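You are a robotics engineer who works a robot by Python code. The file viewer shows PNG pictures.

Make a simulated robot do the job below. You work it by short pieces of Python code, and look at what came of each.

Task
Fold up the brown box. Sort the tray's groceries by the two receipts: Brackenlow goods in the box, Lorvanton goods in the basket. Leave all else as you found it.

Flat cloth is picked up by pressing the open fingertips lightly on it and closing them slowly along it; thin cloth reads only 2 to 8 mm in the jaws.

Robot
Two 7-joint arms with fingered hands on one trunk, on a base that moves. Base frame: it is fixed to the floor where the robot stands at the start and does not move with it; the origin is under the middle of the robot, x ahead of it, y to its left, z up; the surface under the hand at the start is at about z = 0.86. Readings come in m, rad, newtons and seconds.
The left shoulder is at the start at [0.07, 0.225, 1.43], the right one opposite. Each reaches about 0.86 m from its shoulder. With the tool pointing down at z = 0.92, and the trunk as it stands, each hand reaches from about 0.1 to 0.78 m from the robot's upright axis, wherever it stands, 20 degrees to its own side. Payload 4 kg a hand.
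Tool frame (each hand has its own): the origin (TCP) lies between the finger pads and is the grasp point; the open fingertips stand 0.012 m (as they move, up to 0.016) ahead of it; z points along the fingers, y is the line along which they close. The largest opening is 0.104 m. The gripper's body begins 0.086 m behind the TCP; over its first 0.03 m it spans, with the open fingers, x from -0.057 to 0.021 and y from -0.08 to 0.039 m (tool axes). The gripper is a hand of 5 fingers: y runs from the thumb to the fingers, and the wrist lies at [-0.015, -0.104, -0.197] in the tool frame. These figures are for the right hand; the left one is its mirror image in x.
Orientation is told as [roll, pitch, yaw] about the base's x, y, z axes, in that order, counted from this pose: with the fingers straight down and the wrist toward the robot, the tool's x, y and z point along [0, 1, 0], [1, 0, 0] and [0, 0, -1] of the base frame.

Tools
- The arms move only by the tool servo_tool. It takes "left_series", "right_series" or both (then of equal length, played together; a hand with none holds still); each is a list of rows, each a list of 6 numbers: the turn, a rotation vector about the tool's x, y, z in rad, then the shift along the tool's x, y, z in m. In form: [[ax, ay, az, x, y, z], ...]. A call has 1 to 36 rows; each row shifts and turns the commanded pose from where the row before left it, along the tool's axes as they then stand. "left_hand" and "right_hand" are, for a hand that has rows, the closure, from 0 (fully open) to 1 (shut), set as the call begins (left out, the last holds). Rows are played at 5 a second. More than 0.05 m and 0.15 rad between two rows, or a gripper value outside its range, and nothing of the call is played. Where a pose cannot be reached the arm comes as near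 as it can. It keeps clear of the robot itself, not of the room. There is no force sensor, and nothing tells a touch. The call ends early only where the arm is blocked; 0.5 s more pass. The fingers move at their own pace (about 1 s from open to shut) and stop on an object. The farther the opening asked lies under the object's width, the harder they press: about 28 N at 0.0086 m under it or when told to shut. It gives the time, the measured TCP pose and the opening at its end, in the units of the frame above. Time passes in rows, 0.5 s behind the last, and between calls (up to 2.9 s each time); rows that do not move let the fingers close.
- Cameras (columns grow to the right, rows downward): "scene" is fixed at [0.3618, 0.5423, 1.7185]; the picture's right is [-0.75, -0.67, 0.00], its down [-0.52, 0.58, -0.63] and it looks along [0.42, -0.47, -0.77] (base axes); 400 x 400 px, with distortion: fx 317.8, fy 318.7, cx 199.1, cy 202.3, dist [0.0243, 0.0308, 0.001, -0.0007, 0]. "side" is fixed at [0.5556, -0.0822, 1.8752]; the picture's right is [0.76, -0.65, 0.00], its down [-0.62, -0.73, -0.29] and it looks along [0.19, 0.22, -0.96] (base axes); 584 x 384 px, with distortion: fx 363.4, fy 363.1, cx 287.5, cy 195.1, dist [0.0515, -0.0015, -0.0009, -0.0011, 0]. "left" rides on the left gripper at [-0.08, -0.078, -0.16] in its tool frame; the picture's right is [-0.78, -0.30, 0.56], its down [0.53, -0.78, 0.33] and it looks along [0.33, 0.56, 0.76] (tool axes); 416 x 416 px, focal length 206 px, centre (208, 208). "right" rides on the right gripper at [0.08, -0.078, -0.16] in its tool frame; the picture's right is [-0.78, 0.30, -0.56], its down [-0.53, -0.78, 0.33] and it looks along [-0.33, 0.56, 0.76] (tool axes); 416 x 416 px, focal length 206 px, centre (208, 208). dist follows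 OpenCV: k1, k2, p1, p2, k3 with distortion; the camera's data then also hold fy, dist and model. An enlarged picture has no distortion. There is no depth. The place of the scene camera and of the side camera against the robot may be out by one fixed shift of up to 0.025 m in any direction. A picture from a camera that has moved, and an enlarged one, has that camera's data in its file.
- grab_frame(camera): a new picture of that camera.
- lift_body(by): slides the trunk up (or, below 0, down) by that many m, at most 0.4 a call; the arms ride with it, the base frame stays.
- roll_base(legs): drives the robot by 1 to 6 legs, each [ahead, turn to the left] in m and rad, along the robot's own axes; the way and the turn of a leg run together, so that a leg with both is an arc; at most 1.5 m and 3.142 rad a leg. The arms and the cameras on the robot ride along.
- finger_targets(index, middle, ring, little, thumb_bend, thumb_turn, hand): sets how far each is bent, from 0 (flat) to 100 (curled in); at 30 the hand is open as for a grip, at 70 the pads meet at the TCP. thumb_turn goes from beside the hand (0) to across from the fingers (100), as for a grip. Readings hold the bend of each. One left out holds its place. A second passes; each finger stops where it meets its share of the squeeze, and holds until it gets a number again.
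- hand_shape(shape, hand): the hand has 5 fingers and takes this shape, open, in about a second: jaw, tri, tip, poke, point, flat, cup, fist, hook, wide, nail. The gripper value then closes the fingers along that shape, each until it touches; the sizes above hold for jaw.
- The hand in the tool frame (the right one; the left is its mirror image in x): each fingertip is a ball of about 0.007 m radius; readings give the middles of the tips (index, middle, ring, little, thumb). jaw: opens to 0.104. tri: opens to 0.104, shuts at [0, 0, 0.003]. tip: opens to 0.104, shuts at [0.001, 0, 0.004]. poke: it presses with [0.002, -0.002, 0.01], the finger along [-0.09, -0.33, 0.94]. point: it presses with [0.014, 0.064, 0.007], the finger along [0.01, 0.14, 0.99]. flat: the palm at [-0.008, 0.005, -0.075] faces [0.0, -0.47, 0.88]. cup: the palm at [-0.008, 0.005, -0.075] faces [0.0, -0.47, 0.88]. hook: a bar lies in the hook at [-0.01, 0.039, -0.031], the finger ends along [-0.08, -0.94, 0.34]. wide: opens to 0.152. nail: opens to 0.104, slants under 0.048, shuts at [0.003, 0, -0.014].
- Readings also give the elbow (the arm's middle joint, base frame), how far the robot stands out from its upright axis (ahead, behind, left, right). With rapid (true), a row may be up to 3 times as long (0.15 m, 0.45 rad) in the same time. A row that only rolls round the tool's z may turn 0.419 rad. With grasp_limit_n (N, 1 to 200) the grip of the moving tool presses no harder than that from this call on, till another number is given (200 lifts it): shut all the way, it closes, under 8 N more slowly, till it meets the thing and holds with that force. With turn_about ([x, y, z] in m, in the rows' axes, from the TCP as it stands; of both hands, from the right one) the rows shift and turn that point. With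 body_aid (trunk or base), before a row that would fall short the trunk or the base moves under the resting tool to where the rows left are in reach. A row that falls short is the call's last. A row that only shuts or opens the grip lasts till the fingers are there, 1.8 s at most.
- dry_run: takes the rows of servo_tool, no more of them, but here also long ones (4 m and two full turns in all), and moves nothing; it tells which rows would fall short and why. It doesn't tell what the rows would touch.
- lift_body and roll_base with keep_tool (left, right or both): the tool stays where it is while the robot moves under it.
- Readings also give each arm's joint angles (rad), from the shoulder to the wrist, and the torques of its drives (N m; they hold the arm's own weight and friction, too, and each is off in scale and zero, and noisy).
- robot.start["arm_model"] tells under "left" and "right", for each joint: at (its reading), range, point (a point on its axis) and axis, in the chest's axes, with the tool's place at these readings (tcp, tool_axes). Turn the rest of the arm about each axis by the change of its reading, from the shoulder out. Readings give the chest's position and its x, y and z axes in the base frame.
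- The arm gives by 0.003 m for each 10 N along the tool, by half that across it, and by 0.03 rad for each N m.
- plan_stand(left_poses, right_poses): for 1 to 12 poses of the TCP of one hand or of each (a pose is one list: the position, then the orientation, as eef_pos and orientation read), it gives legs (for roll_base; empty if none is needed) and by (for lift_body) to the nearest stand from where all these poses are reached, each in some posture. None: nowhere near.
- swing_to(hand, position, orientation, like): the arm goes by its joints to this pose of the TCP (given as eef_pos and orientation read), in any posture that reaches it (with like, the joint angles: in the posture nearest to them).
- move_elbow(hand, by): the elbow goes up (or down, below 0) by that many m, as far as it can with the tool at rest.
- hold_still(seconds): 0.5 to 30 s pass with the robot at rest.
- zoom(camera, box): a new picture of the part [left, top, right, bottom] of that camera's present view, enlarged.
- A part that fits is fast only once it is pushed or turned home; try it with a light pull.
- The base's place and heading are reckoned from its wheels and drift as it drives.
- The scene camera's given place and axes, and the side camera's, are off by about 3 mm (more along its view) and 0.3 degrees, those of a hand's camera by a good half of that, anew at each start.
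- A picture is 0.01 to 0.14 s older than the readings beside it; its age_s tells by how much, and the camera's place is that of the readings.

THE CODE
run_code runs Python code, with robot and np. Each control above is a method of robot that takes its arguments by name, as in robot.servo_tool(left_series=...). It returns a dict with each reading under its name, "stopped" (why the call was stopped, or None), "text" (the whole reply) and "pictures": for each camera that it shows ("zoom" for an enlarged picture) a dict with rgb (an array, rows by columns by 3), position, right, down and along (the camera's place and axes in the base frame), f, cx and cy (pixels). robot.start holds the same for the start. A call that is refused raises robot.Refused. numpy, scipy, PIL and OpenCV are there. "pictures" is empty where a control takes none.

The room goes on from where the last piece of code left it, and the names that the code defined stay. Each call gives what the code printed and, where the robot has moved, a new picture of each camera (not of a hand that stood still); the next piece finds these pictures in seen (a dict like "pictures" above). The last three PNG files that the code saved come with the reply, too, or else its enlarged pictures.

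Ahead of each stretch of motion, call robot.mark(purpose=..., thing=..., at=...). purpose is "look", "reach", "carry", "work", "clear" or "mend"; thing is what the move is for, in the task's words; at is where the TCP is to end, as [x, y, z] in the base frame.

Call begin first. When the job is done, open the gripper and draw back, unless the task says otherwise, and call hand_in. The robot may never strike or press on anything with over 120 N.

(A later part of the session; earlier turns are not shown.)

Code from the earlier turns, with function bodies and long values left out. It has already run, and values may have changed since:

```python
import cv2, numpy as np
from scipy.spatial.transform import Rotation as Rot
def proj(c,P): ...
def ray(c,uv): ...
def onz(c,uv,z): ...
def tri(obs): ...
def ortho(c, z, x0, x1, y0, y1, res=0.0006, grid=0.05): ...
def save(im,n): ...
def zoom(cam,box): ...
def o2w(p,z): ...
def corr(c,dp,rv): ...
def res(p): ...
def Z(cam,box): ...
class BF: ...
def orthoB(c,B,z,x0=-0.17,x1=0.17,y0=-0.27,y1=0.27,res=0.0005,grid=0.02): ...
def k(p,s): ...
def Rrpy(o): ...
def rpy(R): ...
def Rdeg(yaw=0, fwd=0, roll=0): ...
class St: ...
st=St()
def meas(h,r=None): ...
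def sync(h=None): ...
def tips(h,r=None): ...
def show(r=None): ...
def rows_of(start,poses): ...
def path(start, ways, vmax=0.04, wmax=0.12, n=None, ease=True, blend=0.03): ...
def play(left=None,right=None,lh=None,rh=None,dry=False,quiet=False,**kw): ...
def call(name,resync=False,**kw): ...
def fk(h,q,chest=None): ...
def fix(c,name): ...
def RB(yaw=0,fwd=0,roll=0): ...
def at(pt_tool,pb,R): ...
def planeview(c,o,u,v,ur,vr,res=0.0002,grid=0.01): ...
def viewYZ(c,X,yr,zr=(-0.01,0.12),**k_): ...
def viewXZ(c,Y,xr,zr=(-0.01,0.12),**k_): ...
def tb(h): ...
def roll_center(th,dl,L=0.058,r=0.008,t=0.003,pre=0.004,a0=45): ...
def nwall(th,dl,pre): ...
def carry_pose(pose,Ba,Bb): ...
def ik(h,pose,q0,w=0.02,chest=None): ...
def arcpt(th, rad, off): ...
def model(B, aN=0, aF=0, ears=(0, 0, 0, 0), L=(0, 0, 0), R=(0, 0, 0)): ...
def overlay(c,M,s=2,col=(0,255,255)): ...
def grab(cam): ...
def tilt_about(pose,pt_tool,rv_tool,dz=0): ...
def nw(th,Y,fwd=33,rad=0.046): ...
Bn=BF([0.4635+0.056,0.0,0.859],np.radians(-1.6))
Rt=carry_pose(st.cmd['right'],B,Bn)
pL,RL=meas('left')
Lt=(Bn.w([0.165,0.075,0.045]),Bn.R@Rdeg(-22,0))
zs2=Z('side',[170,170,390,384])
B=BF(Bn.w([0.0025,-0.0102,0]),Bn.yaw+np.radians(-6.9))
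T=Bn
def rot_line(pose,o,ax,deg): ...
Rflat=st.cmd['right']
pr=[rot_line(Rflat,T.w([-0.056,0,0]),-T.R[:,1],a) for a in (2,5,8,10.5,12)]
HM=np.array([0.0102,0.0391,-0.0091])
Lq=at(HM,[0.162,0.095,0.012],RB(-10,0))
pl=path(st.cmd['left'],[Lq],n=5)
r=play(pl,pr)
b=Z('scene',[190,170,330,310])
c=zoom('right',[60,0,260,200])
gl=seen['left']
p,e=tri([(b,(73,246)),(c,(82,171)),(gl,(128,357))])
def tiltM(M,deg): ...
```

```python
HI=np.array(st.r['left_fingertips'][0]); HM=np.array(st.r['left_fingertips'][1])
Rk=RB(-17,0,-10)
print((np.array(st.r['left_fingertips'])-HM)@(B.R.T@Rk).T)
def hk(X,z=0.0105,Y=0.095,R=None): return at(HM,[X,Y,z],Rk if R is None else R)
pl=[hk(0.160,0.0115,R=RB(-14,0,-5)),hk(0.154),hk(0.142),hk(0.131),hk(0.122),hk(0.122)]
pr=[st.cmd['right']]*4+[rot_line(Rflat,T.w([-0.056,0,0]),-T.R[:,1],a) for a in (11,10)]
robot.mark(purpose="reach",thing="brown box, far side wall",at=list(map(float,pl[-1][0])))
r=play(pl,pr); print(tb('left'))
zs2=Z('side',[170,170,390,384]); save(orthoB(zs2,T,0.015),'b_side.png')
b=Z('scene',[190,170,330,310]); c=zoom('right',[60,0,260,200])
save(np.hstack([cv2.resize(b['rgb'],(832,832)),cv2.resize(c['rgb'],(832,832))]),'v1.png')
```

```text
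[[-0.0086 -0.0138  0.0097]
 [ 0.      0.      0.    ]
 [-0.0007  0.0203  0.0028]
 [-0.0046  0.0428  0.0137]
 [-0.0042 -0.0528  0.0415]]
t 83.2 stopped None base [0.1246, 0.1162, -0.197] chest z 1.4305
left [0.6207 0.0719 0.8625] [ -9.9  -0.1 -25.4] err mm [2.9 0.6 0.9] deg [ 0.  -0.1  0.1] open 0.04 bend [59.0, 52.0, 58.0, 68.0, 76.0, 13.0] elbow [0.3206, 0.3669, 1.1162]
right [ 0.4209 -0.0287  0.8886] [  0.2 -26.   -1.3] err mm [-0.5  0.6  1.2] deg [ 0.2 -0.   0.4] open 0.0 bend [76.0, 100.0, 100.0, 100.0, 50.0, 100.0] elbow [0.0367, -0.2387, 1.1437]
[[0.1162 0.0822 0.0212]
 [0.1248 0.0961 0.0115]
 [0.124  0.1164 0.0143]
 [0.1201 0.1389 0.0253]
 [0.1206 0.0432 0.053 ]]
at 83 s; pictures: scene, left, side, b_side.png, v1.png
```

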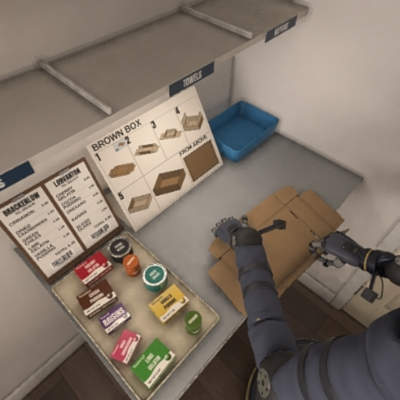

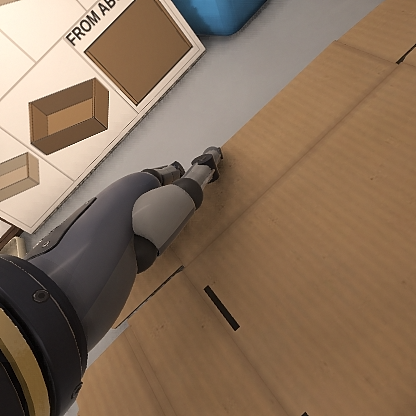

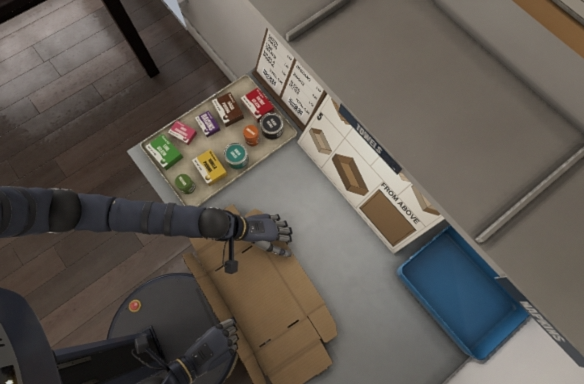

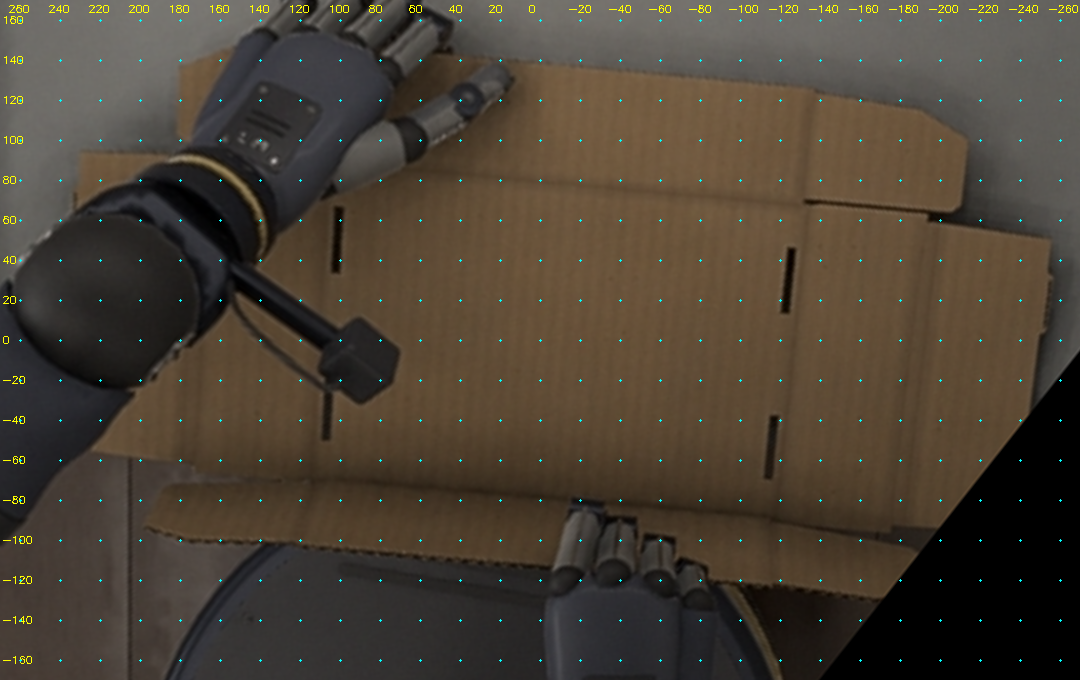

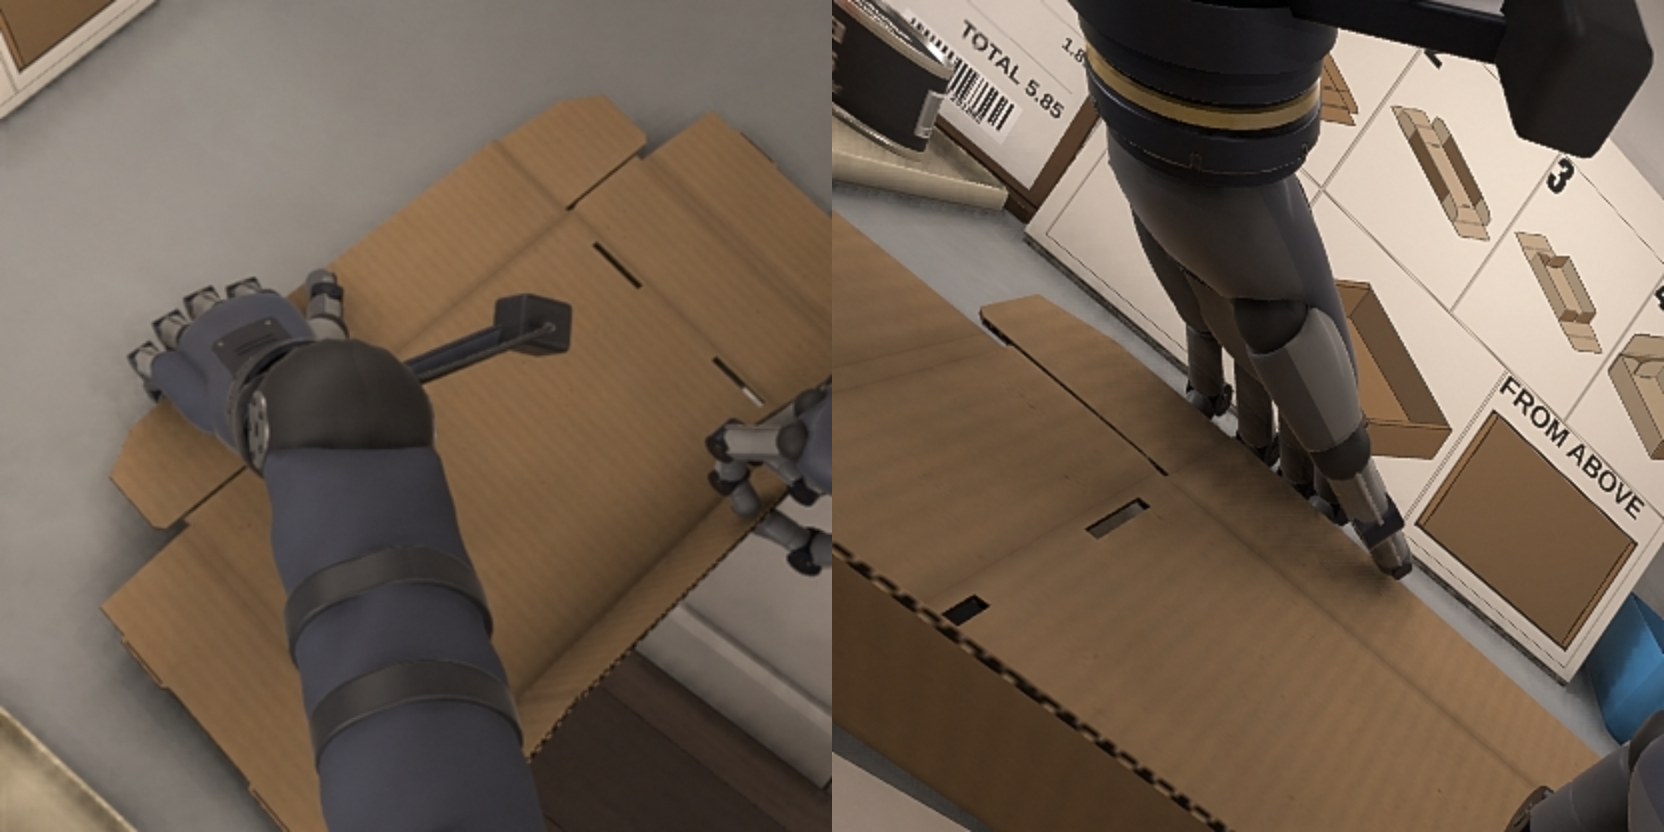

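```python
pl=[hk(0.116,Y=0.096),hk(0.110,Y=0.097),hk(0.107,Y=0.098)]
robot.mark(purpose="carry",thing="brown box blank, to the table's edge",at=list(map(float,pl[-1][0])))
r=play(pl,None,quiet=True)
Bh=B; B=BF(T.w([-0.004,-0.002,0]),T.yaw)
p0,R_=st.cmd['right']
Rhov=(B.w([-0.028,-0.051,0.055]),RB(88,0))
pr=[(p0,R_),(p0+[0,0,0.006],R_),(p0+[0.002,0,0.03],R_)]
pr+=path(pr[-1],[(B.w([-0.06,-0.045,0.105]),RB(35,10)),(B.w([-0.030,-0.051,0.085]),RB(75,2)),Rhov],wmax=0.13)
print(len(pr))
robot.mark(purpose="reach",thing="brown box floor",at=list(map(float,Rhov[0])))
r=play(None,pr,rh=0.55,grasp_limit_n=200)
r=call('hand_shape',shape='jaw',hand='right'); print(tb('right'),r['stands out'])
zs2=Z('side',[170,170,390,384]); save(orthoB(zs2,T,0.015),'b_side.png')
```

```text
17
t 88.0 stopped stopped in row 12 (right hand): the arm was blocked; the commanded pose is now the measured one base [0.1246, 0.1162, -0.197] chest z 1.4305
left [0.6052 0.0768 0.8615] [-10.   -0.2 -25.3] err mm [ 1.8  0.3 -0.1] deg [-0.  -0.2  0.2] open 0.04 bend [60.0, 52.0, 58.0, 68.0, 76.0, 13.0] elbow [0.3105, 0.3763, 1.1133]
right [ 0.46   -0.0463  0.9591] [-0.9 -8.  43.7] err mm [-26.    5.8  45.1] deg [  7.   -4.2 -42.7] open 0.0461 bend [61.0, 93.0, 95.0, 96.0, 40.0, 100.0] elbow [0.2064, -0.3856, 1.241]
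[[-0.0168 -0.001   0.1039]
 [-0.0107 -0.0164  0.1028]
 [ 0.0003 -0.0301  0.105 ]
 [ 0.0097 -0.044   0.1223]
 [-0.0946 -0.0858  0.0903]] [0.565, 0.27, 0.364, 0.544]
at 89 s; pictures: scene, right, left, side, b_side.png
```

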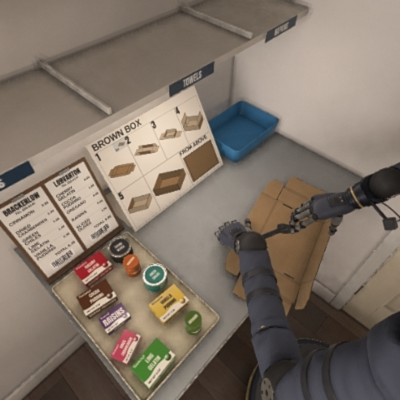

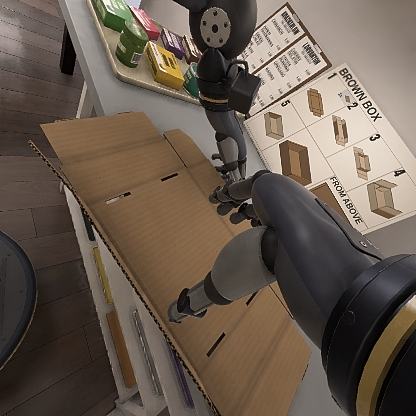

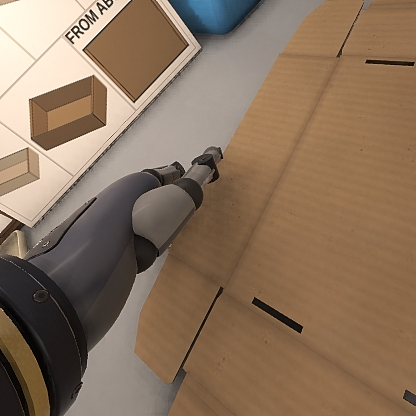

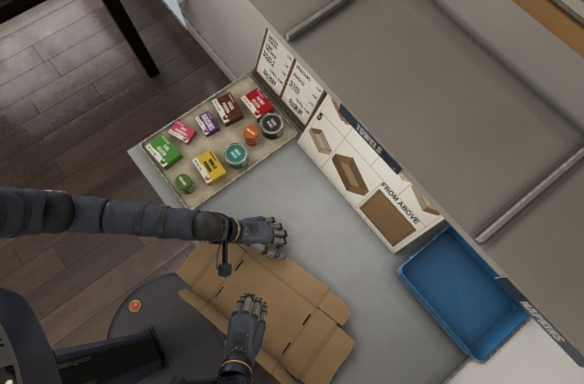

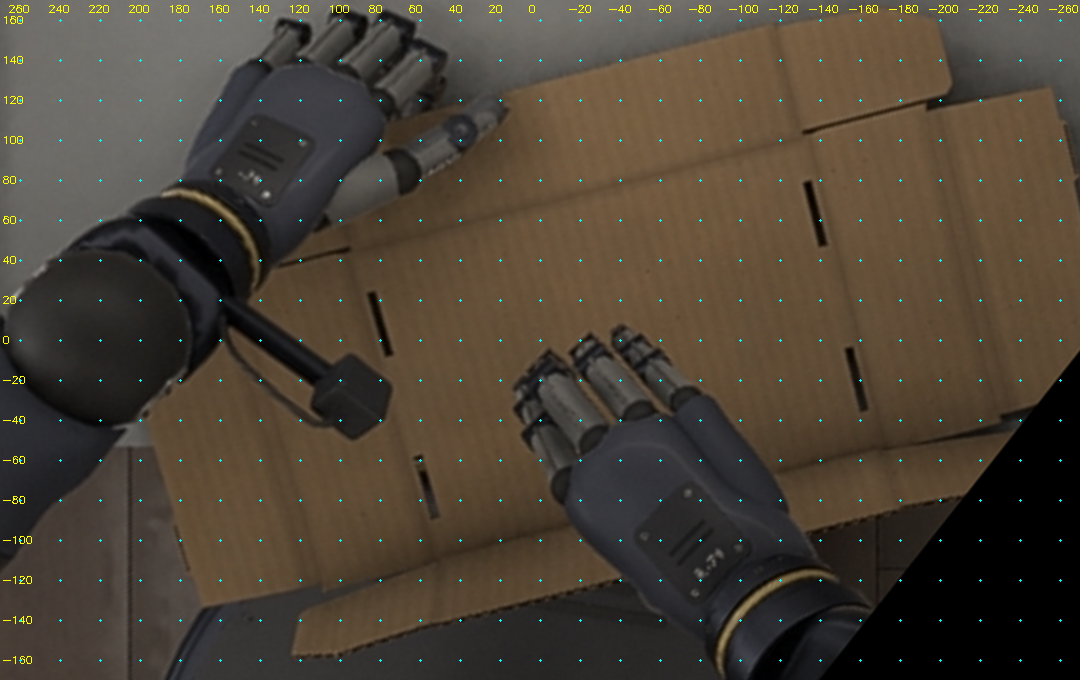

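```python
sync('right'); print(st.r['right_joint angles'],st.r['right_joint torques'])
robot.mark(purpose="mend",thing="right elbow, clear of the wall",at=list(map(float,st.cmd['right'][0])))
r=call('move_elbow',hand='right',by=-0.11); show(); print(r['right_joint angles'],r['stands out']); print(r['text'][:300])
```

```text
[0.508, 0.918, -1.379, 2.039, 0.333, -0.539, 0.469] [6.61, 5.75, 5.44, 5.83, -0.28, 0.74, 0.0]
t 90.9 stopped None base [0.1246, 0.1163, -0.197] chest z 1.4299
left [0.6055 0.076  0.8617] [-10.   -0.2 -25.3] err mm [ 2.1 -0.5  0.1] deg [-0.  -0.2  0.2] open 0.04 bend [60.0, 52.0, 58.0, 68.0, 76.0, 13.0] elbow [0.3102, 0.3716, 1.111]
right [ 0.4598 -0.0459  0.9589] [-0.7 -8.  43.7] err mm [-0.1  0.4  0.3] deg [0.1 0.1 0. ] open 0.1011 bend [31.0, 30.0, 30.0, 30.0, 32.0, 97.0] elbow [0.0819, -0.2506, 1.1347]
[-0.19, 0.473, -0.421, 2.039, 0.674, -0.925, -0.499] [0.564, 0.27, 0.365, 0.441]
t: 90.9
left_eef_pos: [0.6055, 0.076, 0.8617]
left_orientation: [-0.174, -0.003, -0.442]
left_opening: 0.04
left_shape: hook
left_bend: [60.0, 52.0, 58.0, 68.0, 76.0, 13.0]
left_fingertips: [[-0.0073, 0.0338, -0.0172], [0.01, 0.0373, -0.0098], [0.0284, 0.0307, -0.0159], [0.0466, 0.0204, -0.0302], [-
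at 91 s; pictures: scene, side
```

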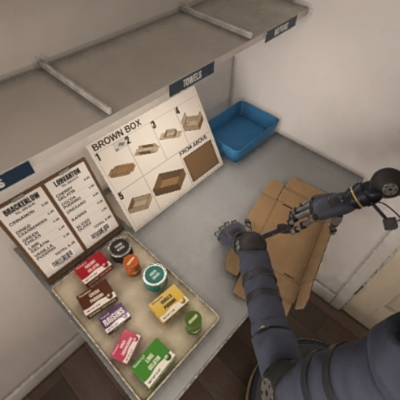

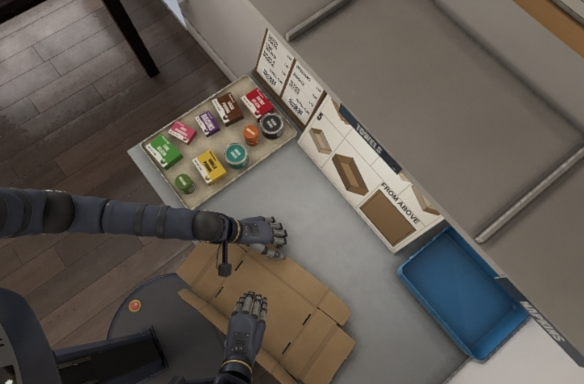

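```python
gs=Z('side',[170,190,370,384]); gc=Z('scene',[205,165,345,305]); gr=grab('right'); gl=grab('left')
B=BF(T.w([-0.010,-0.041,0]),T.yaw+np.radians(14.3))
M=tiltM(model(B,aN=72),7)
save(np.hstack([overlay(gr,M),overlay(gl,M)]),'v1.png'); save(overlay(gc,M),'v2.png'); save(overlay(gs,M),'v3.png')
print(tb('left')); print(tb('right'))
```

```text
[[0.1444 0.0684 0.021 ]
 [0.1569 0.0786 0.0107]
 [0.1635 0.0978 0.0135]
 [0.1679 0.1202 0.0244]
 [0.1339 0.0309 0.0523]]
[[-0.0031  0.0404  0.1042]
 [ 0.0078  0.0264  0.1042]
 [ 0.0171  0.0122  0.1083]
 [ 0.0198 -0.0037  0.1265]
 [-0.0989 -0.0247  0.0894]]
at 91 s; pictures: v1.png, v2.png, v3.png
```

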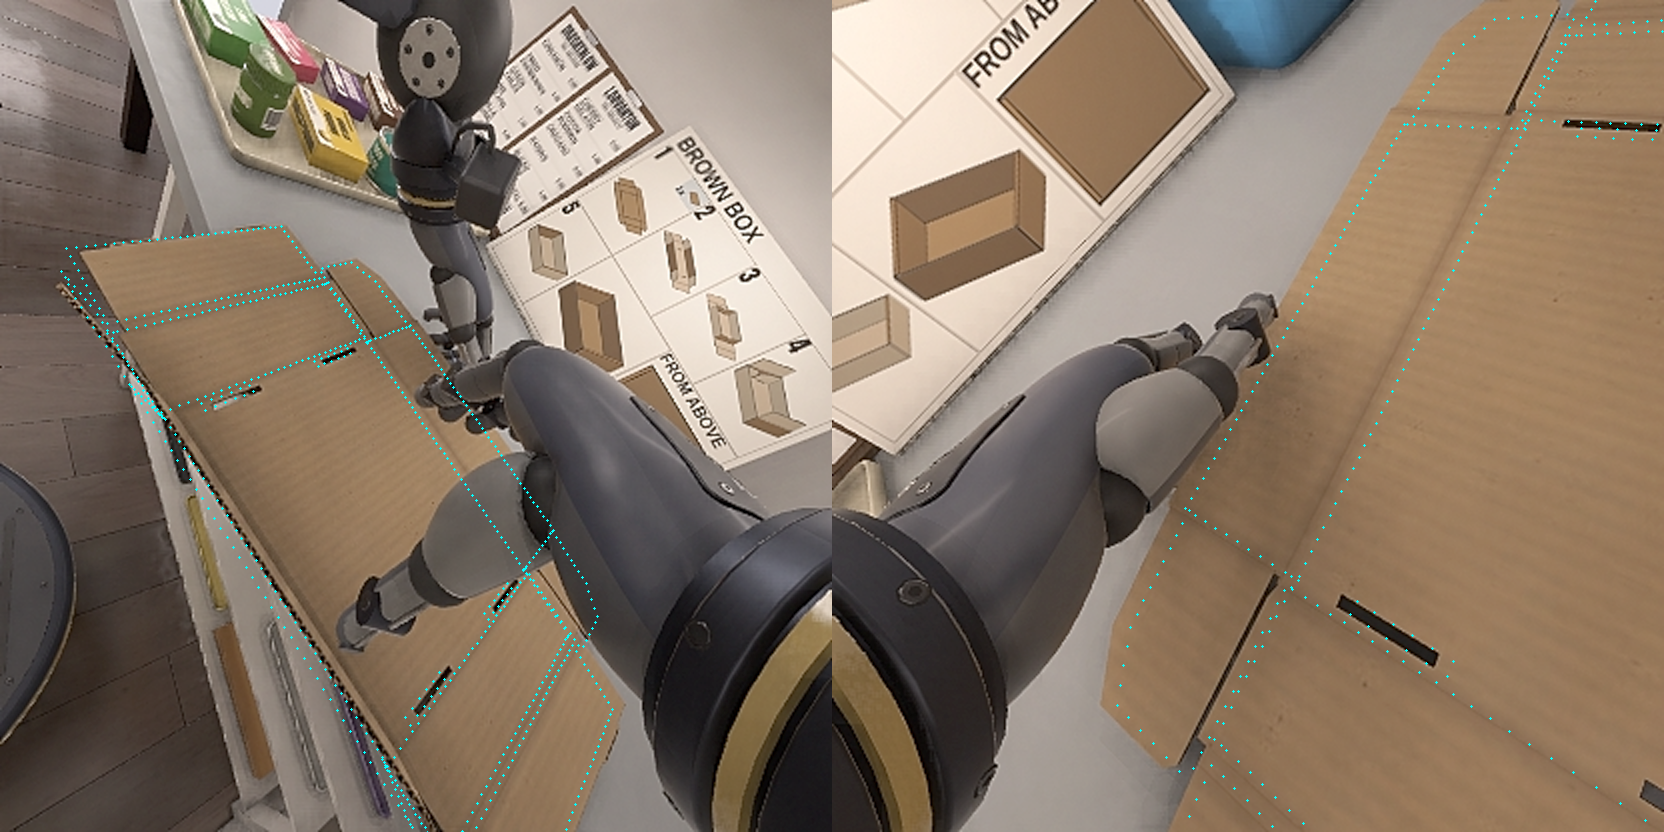

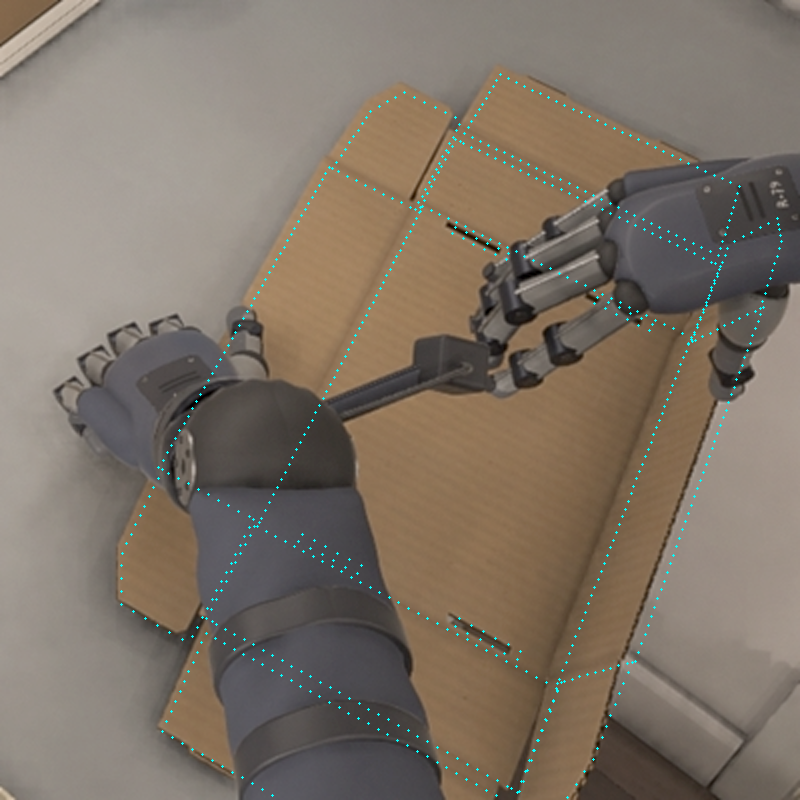

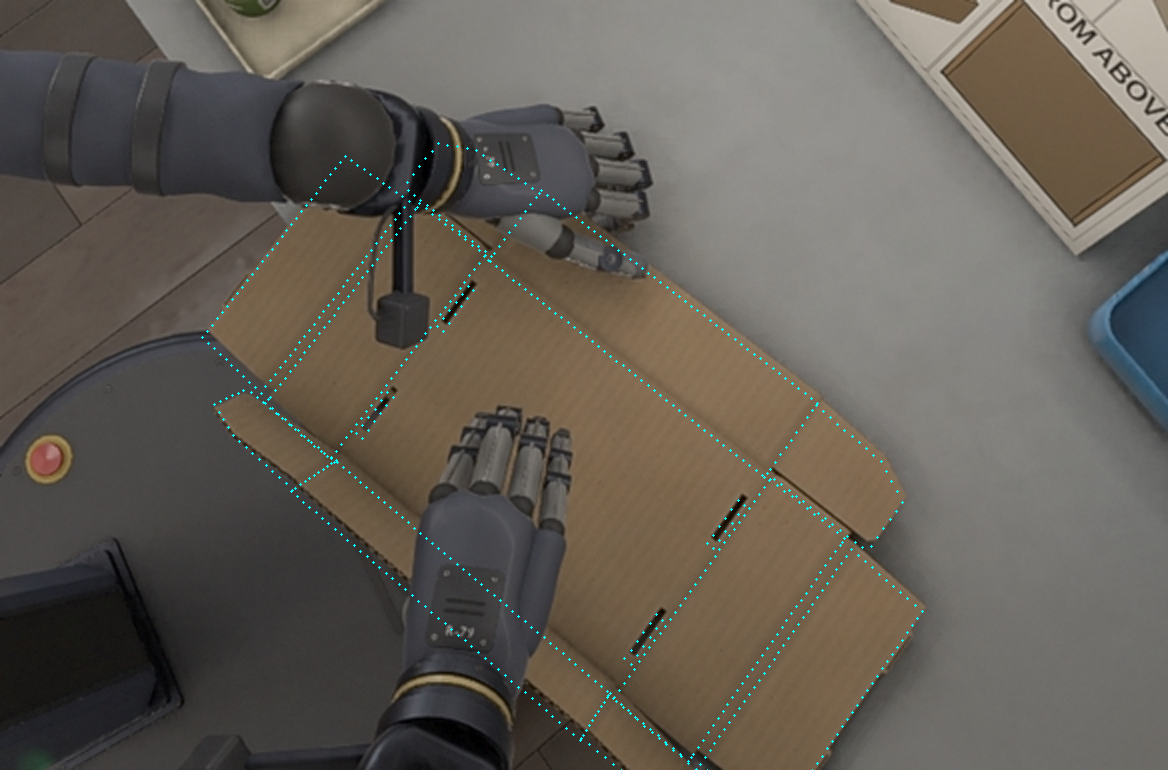

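```python
B=BF(B.w([0.002,-0.002,0]),B.yaw)
HI=np.array(st.r['left_fingertips'][0])
def hi(X,z,Y=0.076,yaw=-32,roll=-10,fwd=0): return at(HI,[X,Y,z],RB(yaw,fwd,roll))
pl=[hi(0.137,0.0205,0.073,-36),hi(0.130,0.0205,0.075,-34),hi(0.124,0.0205,0.076,-33)]
robot.mark(purpose="mend",thing="brown box, far side wall",at=list(map(float,pl[-1][0])))
r=play(pl,None); print(tb('left'))
robot.mark(purpose="mend",thing="room for the right elbow",at=list(map(float,st.cmd['right'][0])))
r=call('roll_base',legs=[[0.0,-0.72],[-0.095,0.0]],keep_tool='both'); show(); print(r['stands out'])
```

```text
t 91.8 stopped None base [0.1246, 0.1163, -0.197] chest z 1.4311
left [0.5862 0.0737 0.8617] [-10.   -0.1 -20.1] err mm [ 1.4 -1.2  0.4] deg [ 0.  -0.1  0.2] open 0.04 bend [60.0, 52.0, 58.0, 68.0, 76.0, 13.0] elbow [0.2925, 0.3739, 1.1103]
right [ 0.4603 -0.0461  0.9587] [-0.9 -8.  43.7] err mm [0.4 0.2 0.1] deg [0. 0. 0.] open 0.1011 bend [31.0, 30.0, 30.0, 30.0, 32.0, 97.0] elbow [0.0819, -0.2506, 1.1347]
[[0.1252 0.0747 0.0209]
 [0.1367 0.086  0.0107]
 [0.1415 0.1057 0.0135]
 [0.1439 0.1285 0.0244]
 [0.1182 0.0363 0.0522]]
t 100.5 stopped None base [0.0599, 0.1919, -0.901] chest z 1.4308
left [0.5865 0.0807 0.8609] [ -9.9   0.1 -19.4] err mm [ 1.7  5.8 -0.4] deg [0.1 0.  0.9] open 0.04 bend [60.0, 52.0, 58.0, 68.0, 76.0, 13.0] elbow [0.3497, 0.4194, 1.1393]
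right [ 0.4622 -0.0422  0.9588] [-0.6 -8.  44.5] err mm [2.3 4.1 0.2] deg [0.2 0.1 0.8] open 0.1011 bend [31.0, 30.0, 30.0, 30.0, 32.0, 97.0] elbow [0.0683, -0.1074, 1.149]
[0.512, 0.27, 0.434, 0.308]
at 100 s; pictures: scene, right, left, side
```

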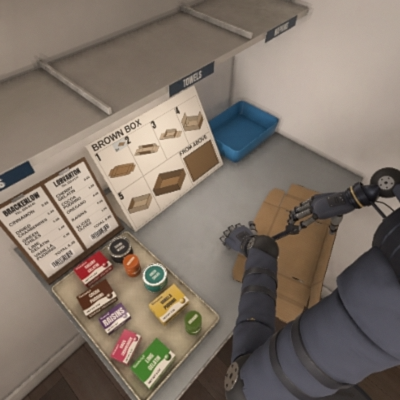

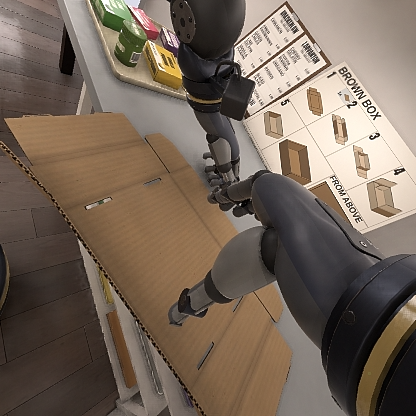

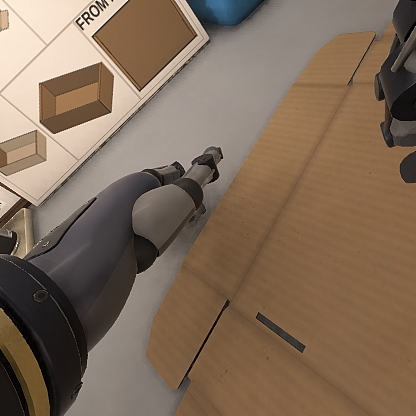

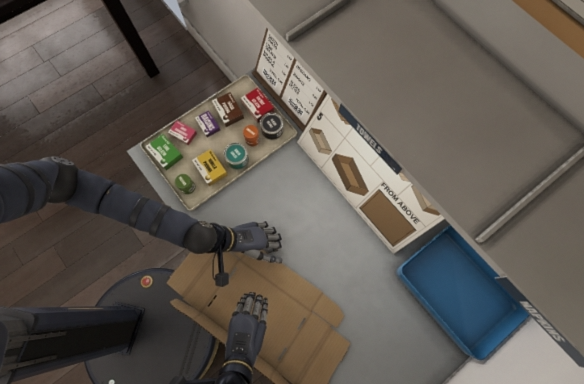

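```python
gs=Z('side',[150,200,360,384]); save(orthoB(gs,T,0.003,x0=-0.2,x1=0.16,y0=-0.32,y1=0.22),'b_side.png')
gr=grab('right'); gl=grab('left')
save(orthoB(gl,T,0.003,x0=-0.2,x1=0.16,y0=-0.32,y1=0.22),'b_left.png'); save(orthoB(gr,T,0.003,x0=-0.2,x1=0.16,y0=-0.32,y1=0.22),'b_right.png')
```

```text
at 100 s; pictures: b_side.png, b_left.png, b_right.png
```

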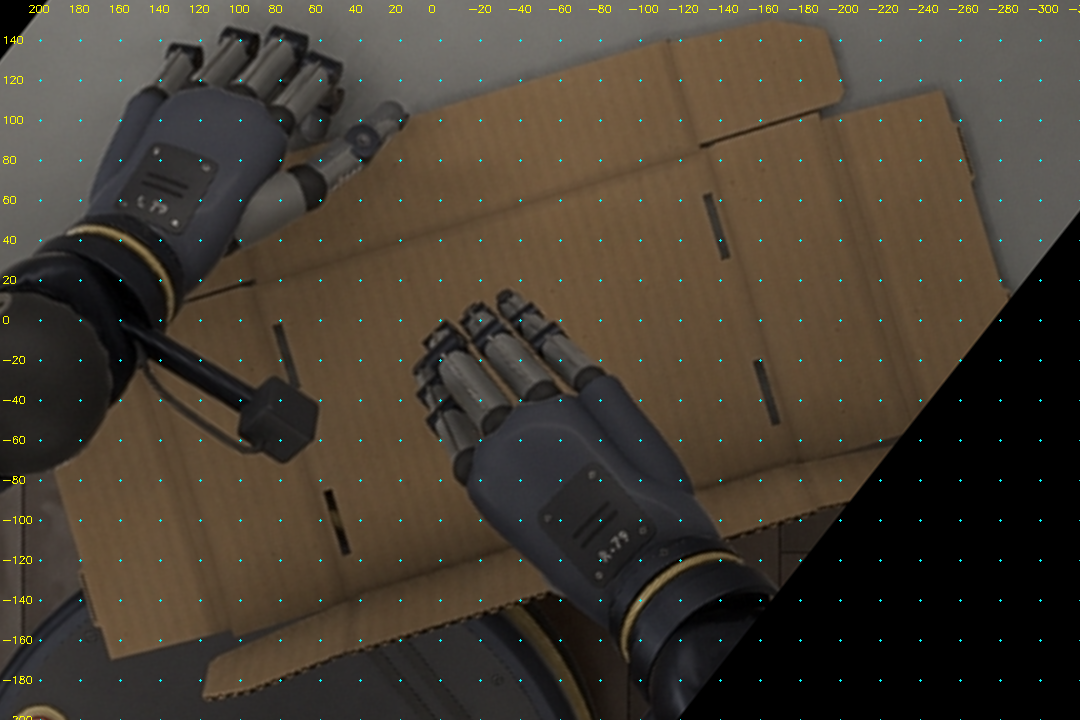

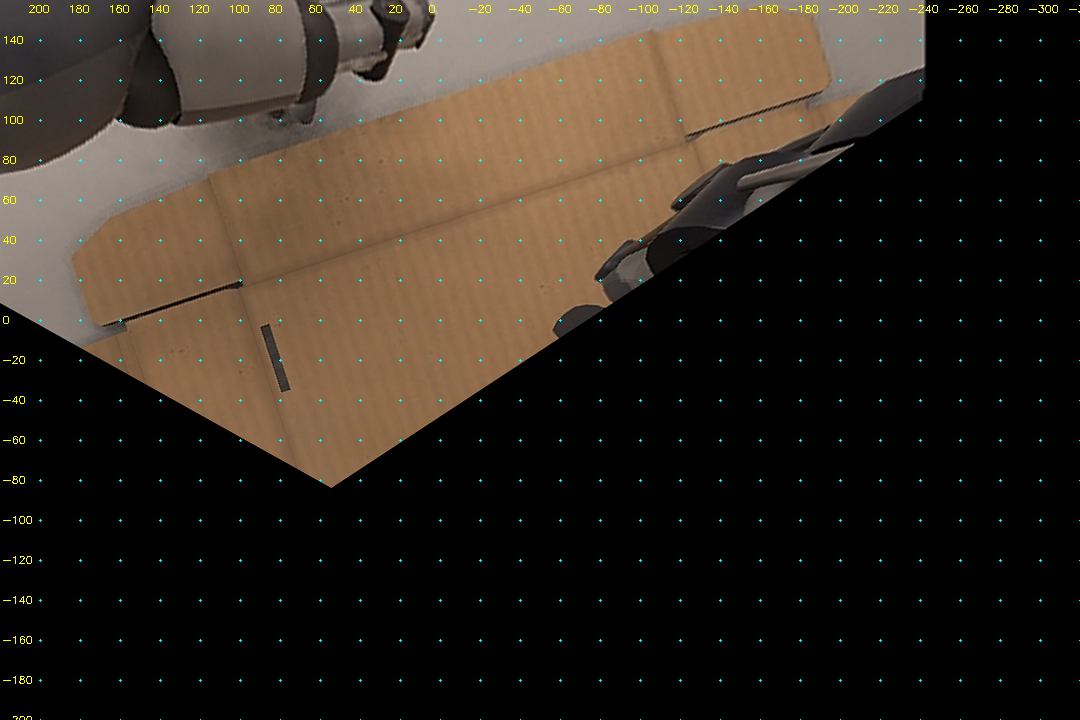

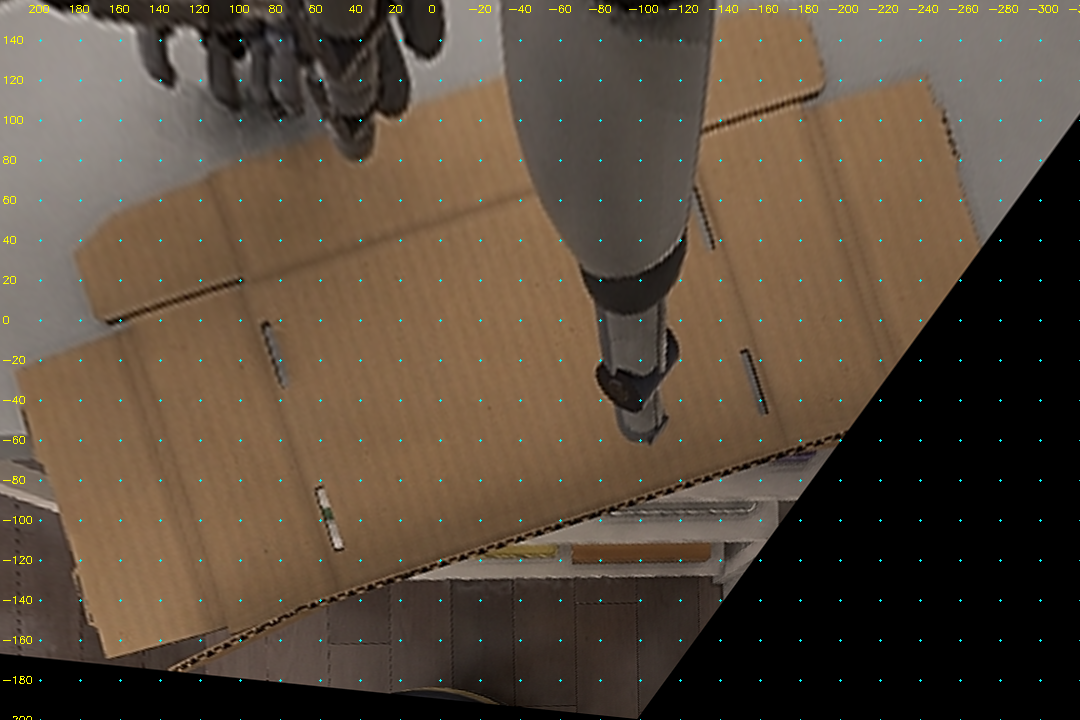

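```python
r=call('roll_base',legs=[[0.0,0.72]],keep_tool='both'); show(); print(r['stands out'],r['left_joint angles'],r['right_joint angles'])
gs=Z('side',[150,200,360,384]); save(orthoB(gs,T,0.003,x0=-0.2,x1=0.16,y0=-0.32,y1=0.22),'b_side.png')
gr=grab('right'); gl=grab('left')
save(orthoB(gl,T,0.003,x0=-0.2,x1=0.16,y0=-0.32,y1=0.22),'b_left.png'); save(orthoB(gr,T,0.003,x0=-0.2,x1=0.16,y0=-0.32,y1=0.22),'b_right.png')
```

```text
t 107.3 stopped None base [0.0615, 0.1895, -0.193] chest z 1.4291
left [0.5851 0.0726 0.8608] [ -9.7  -0.1 -20.3] err mm [ 0.3 -2.3 -0.5] deg [ 0.3 -0.2 -0. ] open 0.04 bend [60.0, 52.0, 58.0, 68.0, 76.0, 13.0] elbow [0.2912, 0.37, 1.1228]
right [ 0.4591 -0.0449  0.9588] [-1.  -8.  43.9] err mm [-0.8  1.4  0.2] deg [-0.  -0.1  0.2] open 0.1011 bend [31.0, 30.0, 30.0, 30.0, 32.0, 97.0] elbow [0.0686, -0.2117, 1.1452]
[0.616, 0.27, 0.308, 0.469] [0.319, 0.021, -0.672, 1.168, 0.014, -0.77, 0.602] [-0.016, 0.552, -0.349, 1.84, 0.948, -0.941, -0.668]
at 107 s; pictures: scene, right, left, side, b_side.png, b_left.png, b_right.png
```

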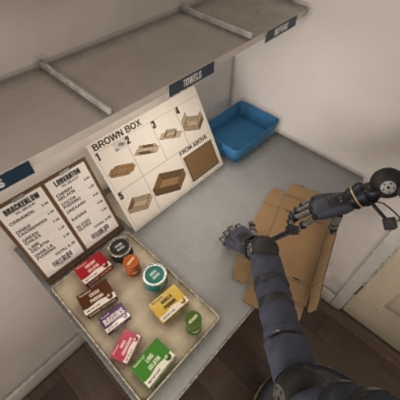

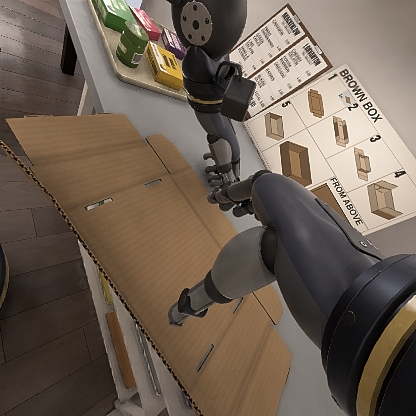

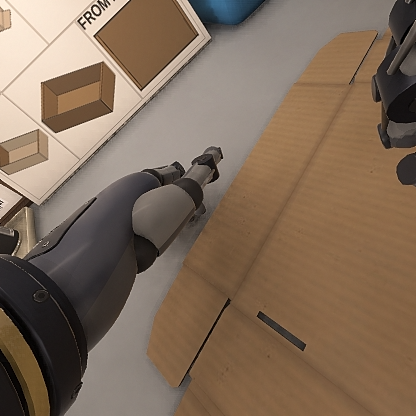

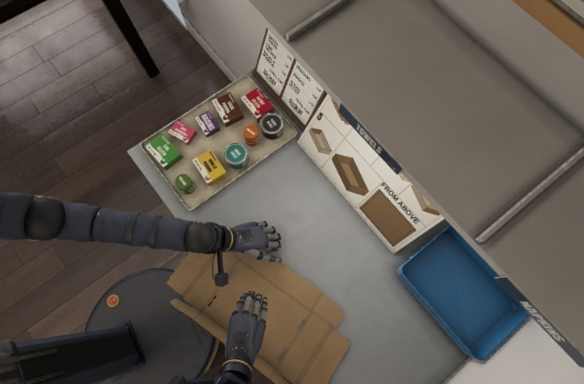

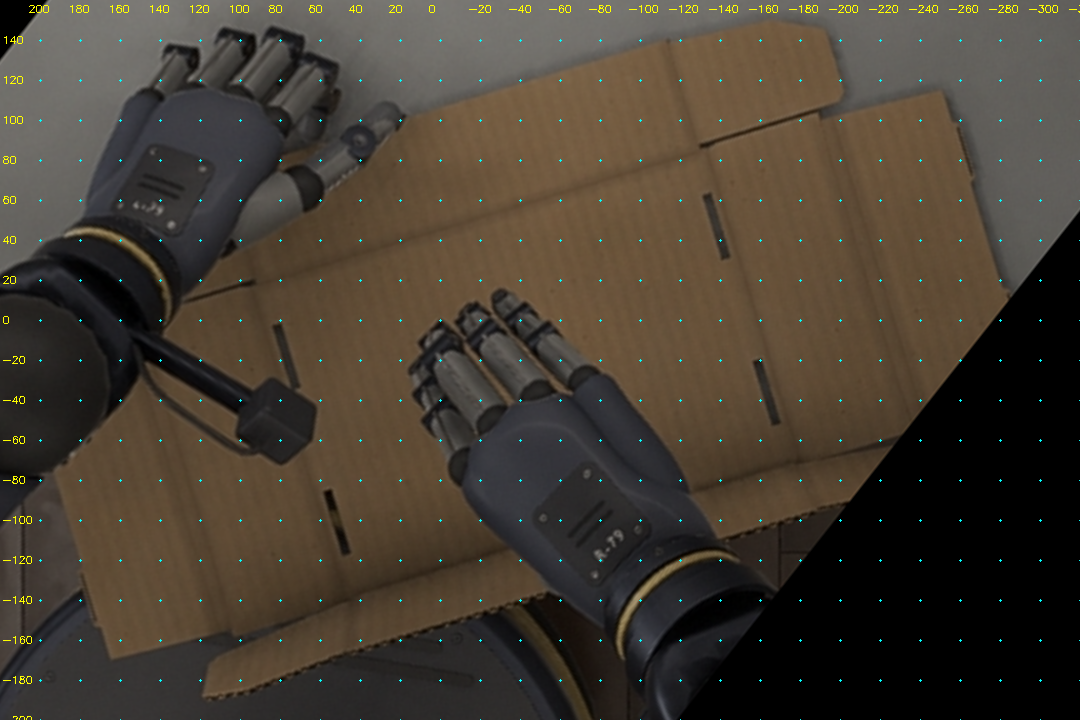

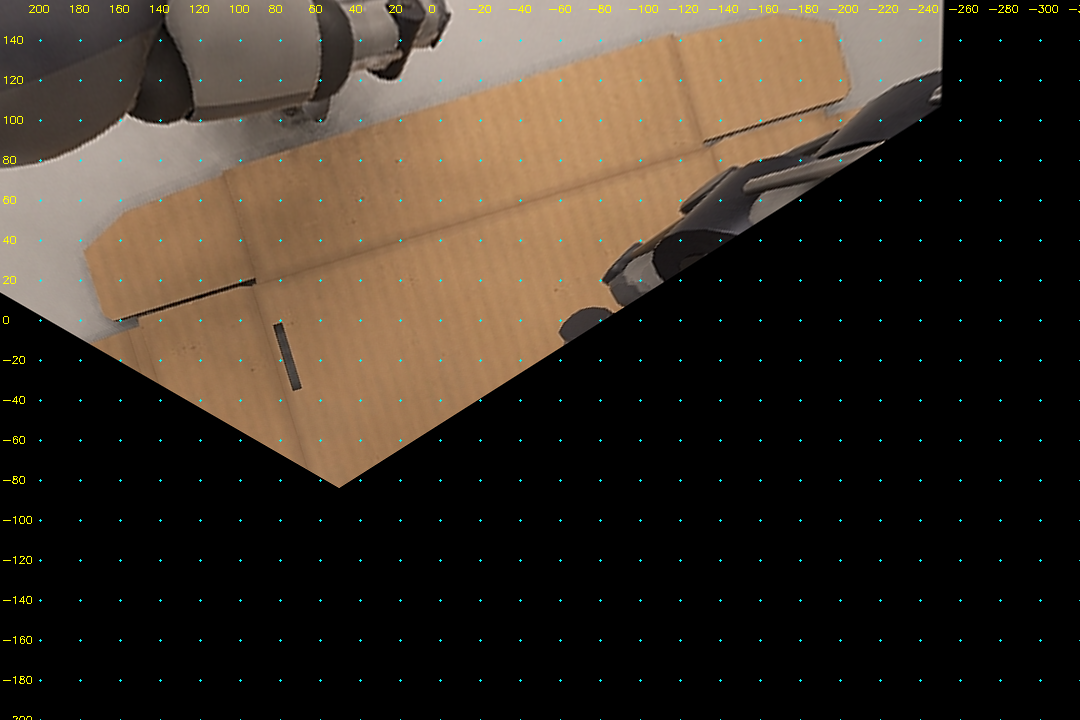

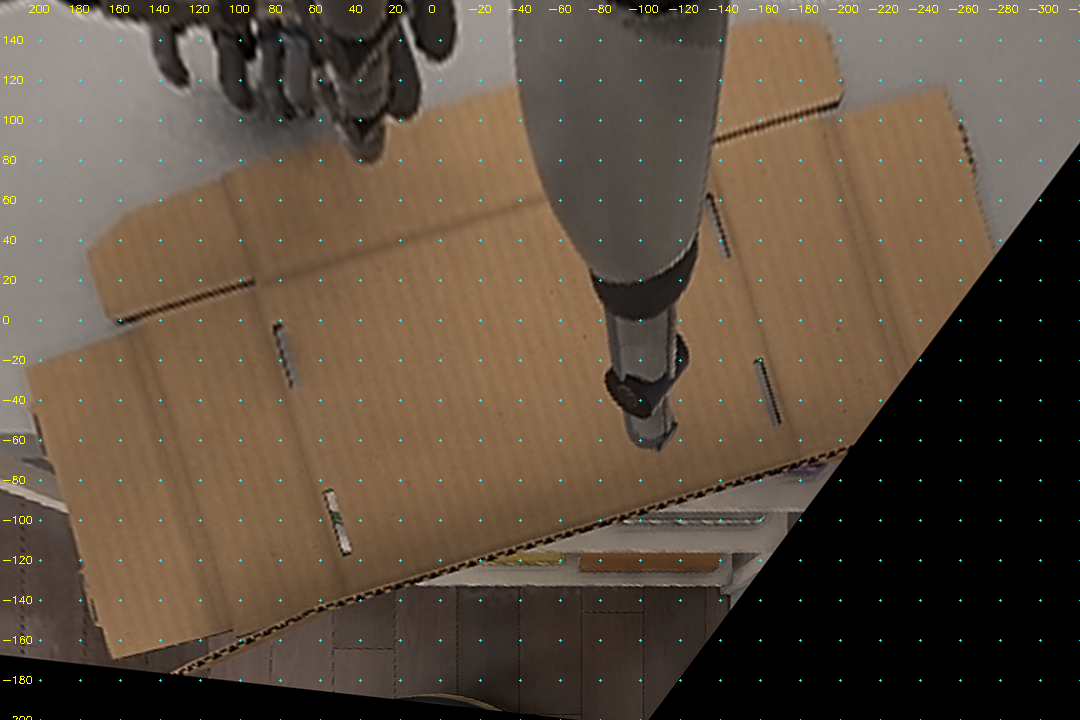

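```python
B=BF(T.w([-0.027,-0.0435,0]),T.yaw+np.radians(16.8))
Bn=BF(T.w([0.0,-0.015,0]),T.yaw)
c=arcpt(73,0.035,0); Rg=(B.w([-0.082-c[0],0.005,c[1]]),RB(0,17))
Rup=(Rg[0]-Rg[1]@[0,0,0.045],Rg[1])
pr=path(st.cmd['right'],[Rup,Rg],vmax=0.03,wmax=0.11,blend=0.015)
Bc=B; B=Bn
Lw=hi(0.160,0.0225,0.076,-28,-15); Lm=hi(0.135,0.032,0.076,-22,-12)
B=Bc
pl=path(st.cmd['left'],[Lm,Lw],n=len(pr))
print(np.array([B.b(p[0]) for p in pr]))
robot.mark(purpose="reach",thing="brown box, near side wall",at=list(map(float,Rg[0])))
r=play(pl,pr,rh=0.45); print(tb('right'))
a=zoom('right',[120,130,300,310])
```

```text
[[-0.0393  0.0048  0.0972]
 [-0.054   0.0049  0.093 ]
 [-0.0687  0.0049  0.0887]
 [-0.0834  0.0049  0.0844]
 [-0.0981  0.005   0.0801]
 [-0.1012  0.005   0.0645]
 [-0.0951  0.005   0.0444]
 [-0.0922  0.005   0.035 ]]
t 109.4 stopped None base [0.0615, 0.1895, -0.193] chest z 1.4291
left [0.6519 0.0741 0.8643] [-14.8   0.1 -29.7] err mm [-1.1 -1.4  1.3] deg [ 0.2  0.  -0.1] open 0.04 bend [60.0, 52.0, 58.0, 68.0, 76.0, 13.0] elbow [0.3641, 0.3592, 1.1625]
right [ 0.4001 -0.0629  0.8939] [ -0.2 -16.9  15.4] err mm [-0.9 -0.8 -0.1] deg [-0.2  0.1  0.2] open 0.0581 bend [48.0, 48.0, 48.0, 48.0, 47.0, 100.0] elbow [-0.0455, -0.1304, 1.1377]
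[[-0.0572  0.0108  0.0412]
 [-0.0589 -0.0071  0.0412]
 [-0.0593 -0.0234  0.046 ]
 [-0.0603 -0.0386  0.0575]
 [-0.1276  0.004   0.0211]]
at 109 s; pictures: scene, right, left, side, 146_zoom.png
```

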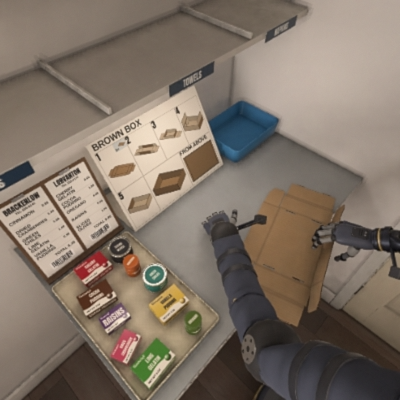

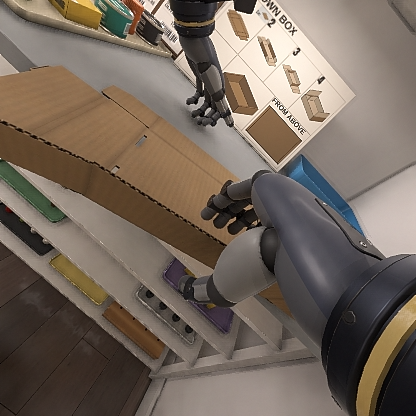

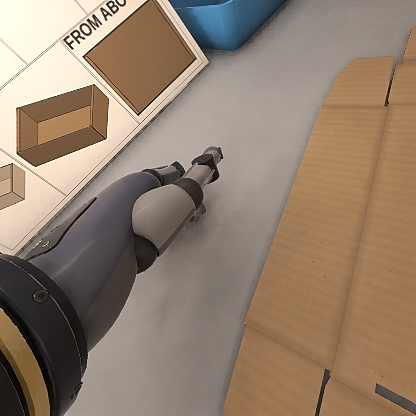

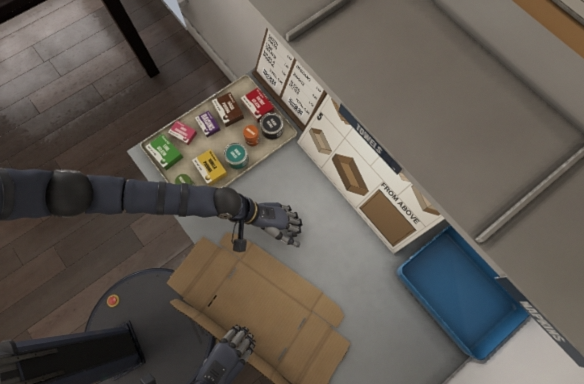

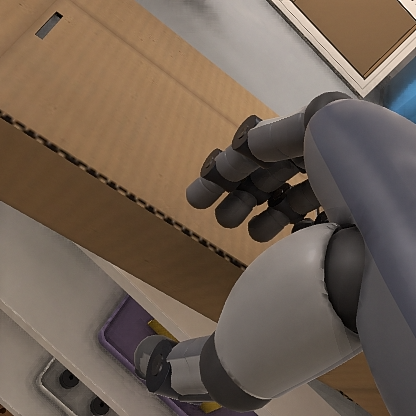

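```python
robot.mark(purpose="carry",thing="brown box blank, square to the table's edge",at=list(map(float,carry_pose(Rg,B,Bn)[0])))
r=play(None,[Rg],rh=1.0,grasp_limit_n=18); print(tb('right'))
Rt=carry_pose(Rg,B,Bn)
r=play(None,path(Rg,[Rt],vmax=0.015,wmax=0.05)); B=Bn; print(tb('right')); print(tb('left'))
gs=Z('side',[170,170,390,384]); save(orthoB(gs,B,0.003),'b_side.png')
```

```text
t 112.4 stopped None base [0.0615, 0.1895, -0.193] chest z 1.4291
left [0.6522 0.074  0.8639] [-14.8   0.1 -29.7] err mm [-0.8 -1.5  0.9] deg [ 0.2  0.  -0.1] open 0.04 bend [60.0, 52.0, 58.0, 68.0, 76.0, 13.0] elbow [0.3641, 0.3592, 1.1625]
right [ 0.3989 -0.061   0.8942] [ -0.2 -16.9  15.4] err mm [-2.1  1.1  0.2] deg [-0.2  0.1  0.1] open 0.0 bend [69.0, 71.0, 71.0, 72.0, 69.0, 100.0] elbow [-0.0473, -0.1321, 1.141]
[[-0.0885  0.0142  0.0313]
 [-0.0893 -0.0045  0.0343]
 [-0.0921 -0.0208  0.0365]
 [-0.0954 -0.0362  0.0474]
 [-0.1015  0.0098  0.0298]]
t 114.3 stopped None base [0.0615, 0.1895, -0.193] chest z 1.4286
left [0.6522 0.0739 0.864 ] [-14.8   0.1 -29.7] err mm [-0.8 -1.6  1. ] deg [ 0.2  0.  -0.1] open 0.04 bend [60.0, 52.0, 58.0, 68.0, 76.0, 13.0] elbow [0.3623, 0.3593, 1.161]
right [ 0.4264 -0.0081  0.8947] [ -0.1 -17.   -1.4] err mm [-0.6 -0.7  0.7] deg [-0.1  0.   0.2] open 0.0 bend [69.0, 71.0, 71.0, 72.0, 69.0, 100.0] elbow [-0.0333, 0.0186, 1.128]
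[[-0.0874  0.0099  0.0323]
 [-0.0881 -0.0064  0.0346]
 [-0.0909 -0.0231  0.0369]
 [-0.0942 -0.0385  0.0478]
 [-0.1012  0.0047  0.0302]]
[[0.1592 0.0743 0.0234]
 [0.1692 0.0858 0.0118]
 [0.1725 0.1059 0.013 ]
 [0.1735 0.1295 0.0222]
 [0.1567 0.0379 0.0576]]
at 114 s; pictures: scene, right, side, b_side.png
```

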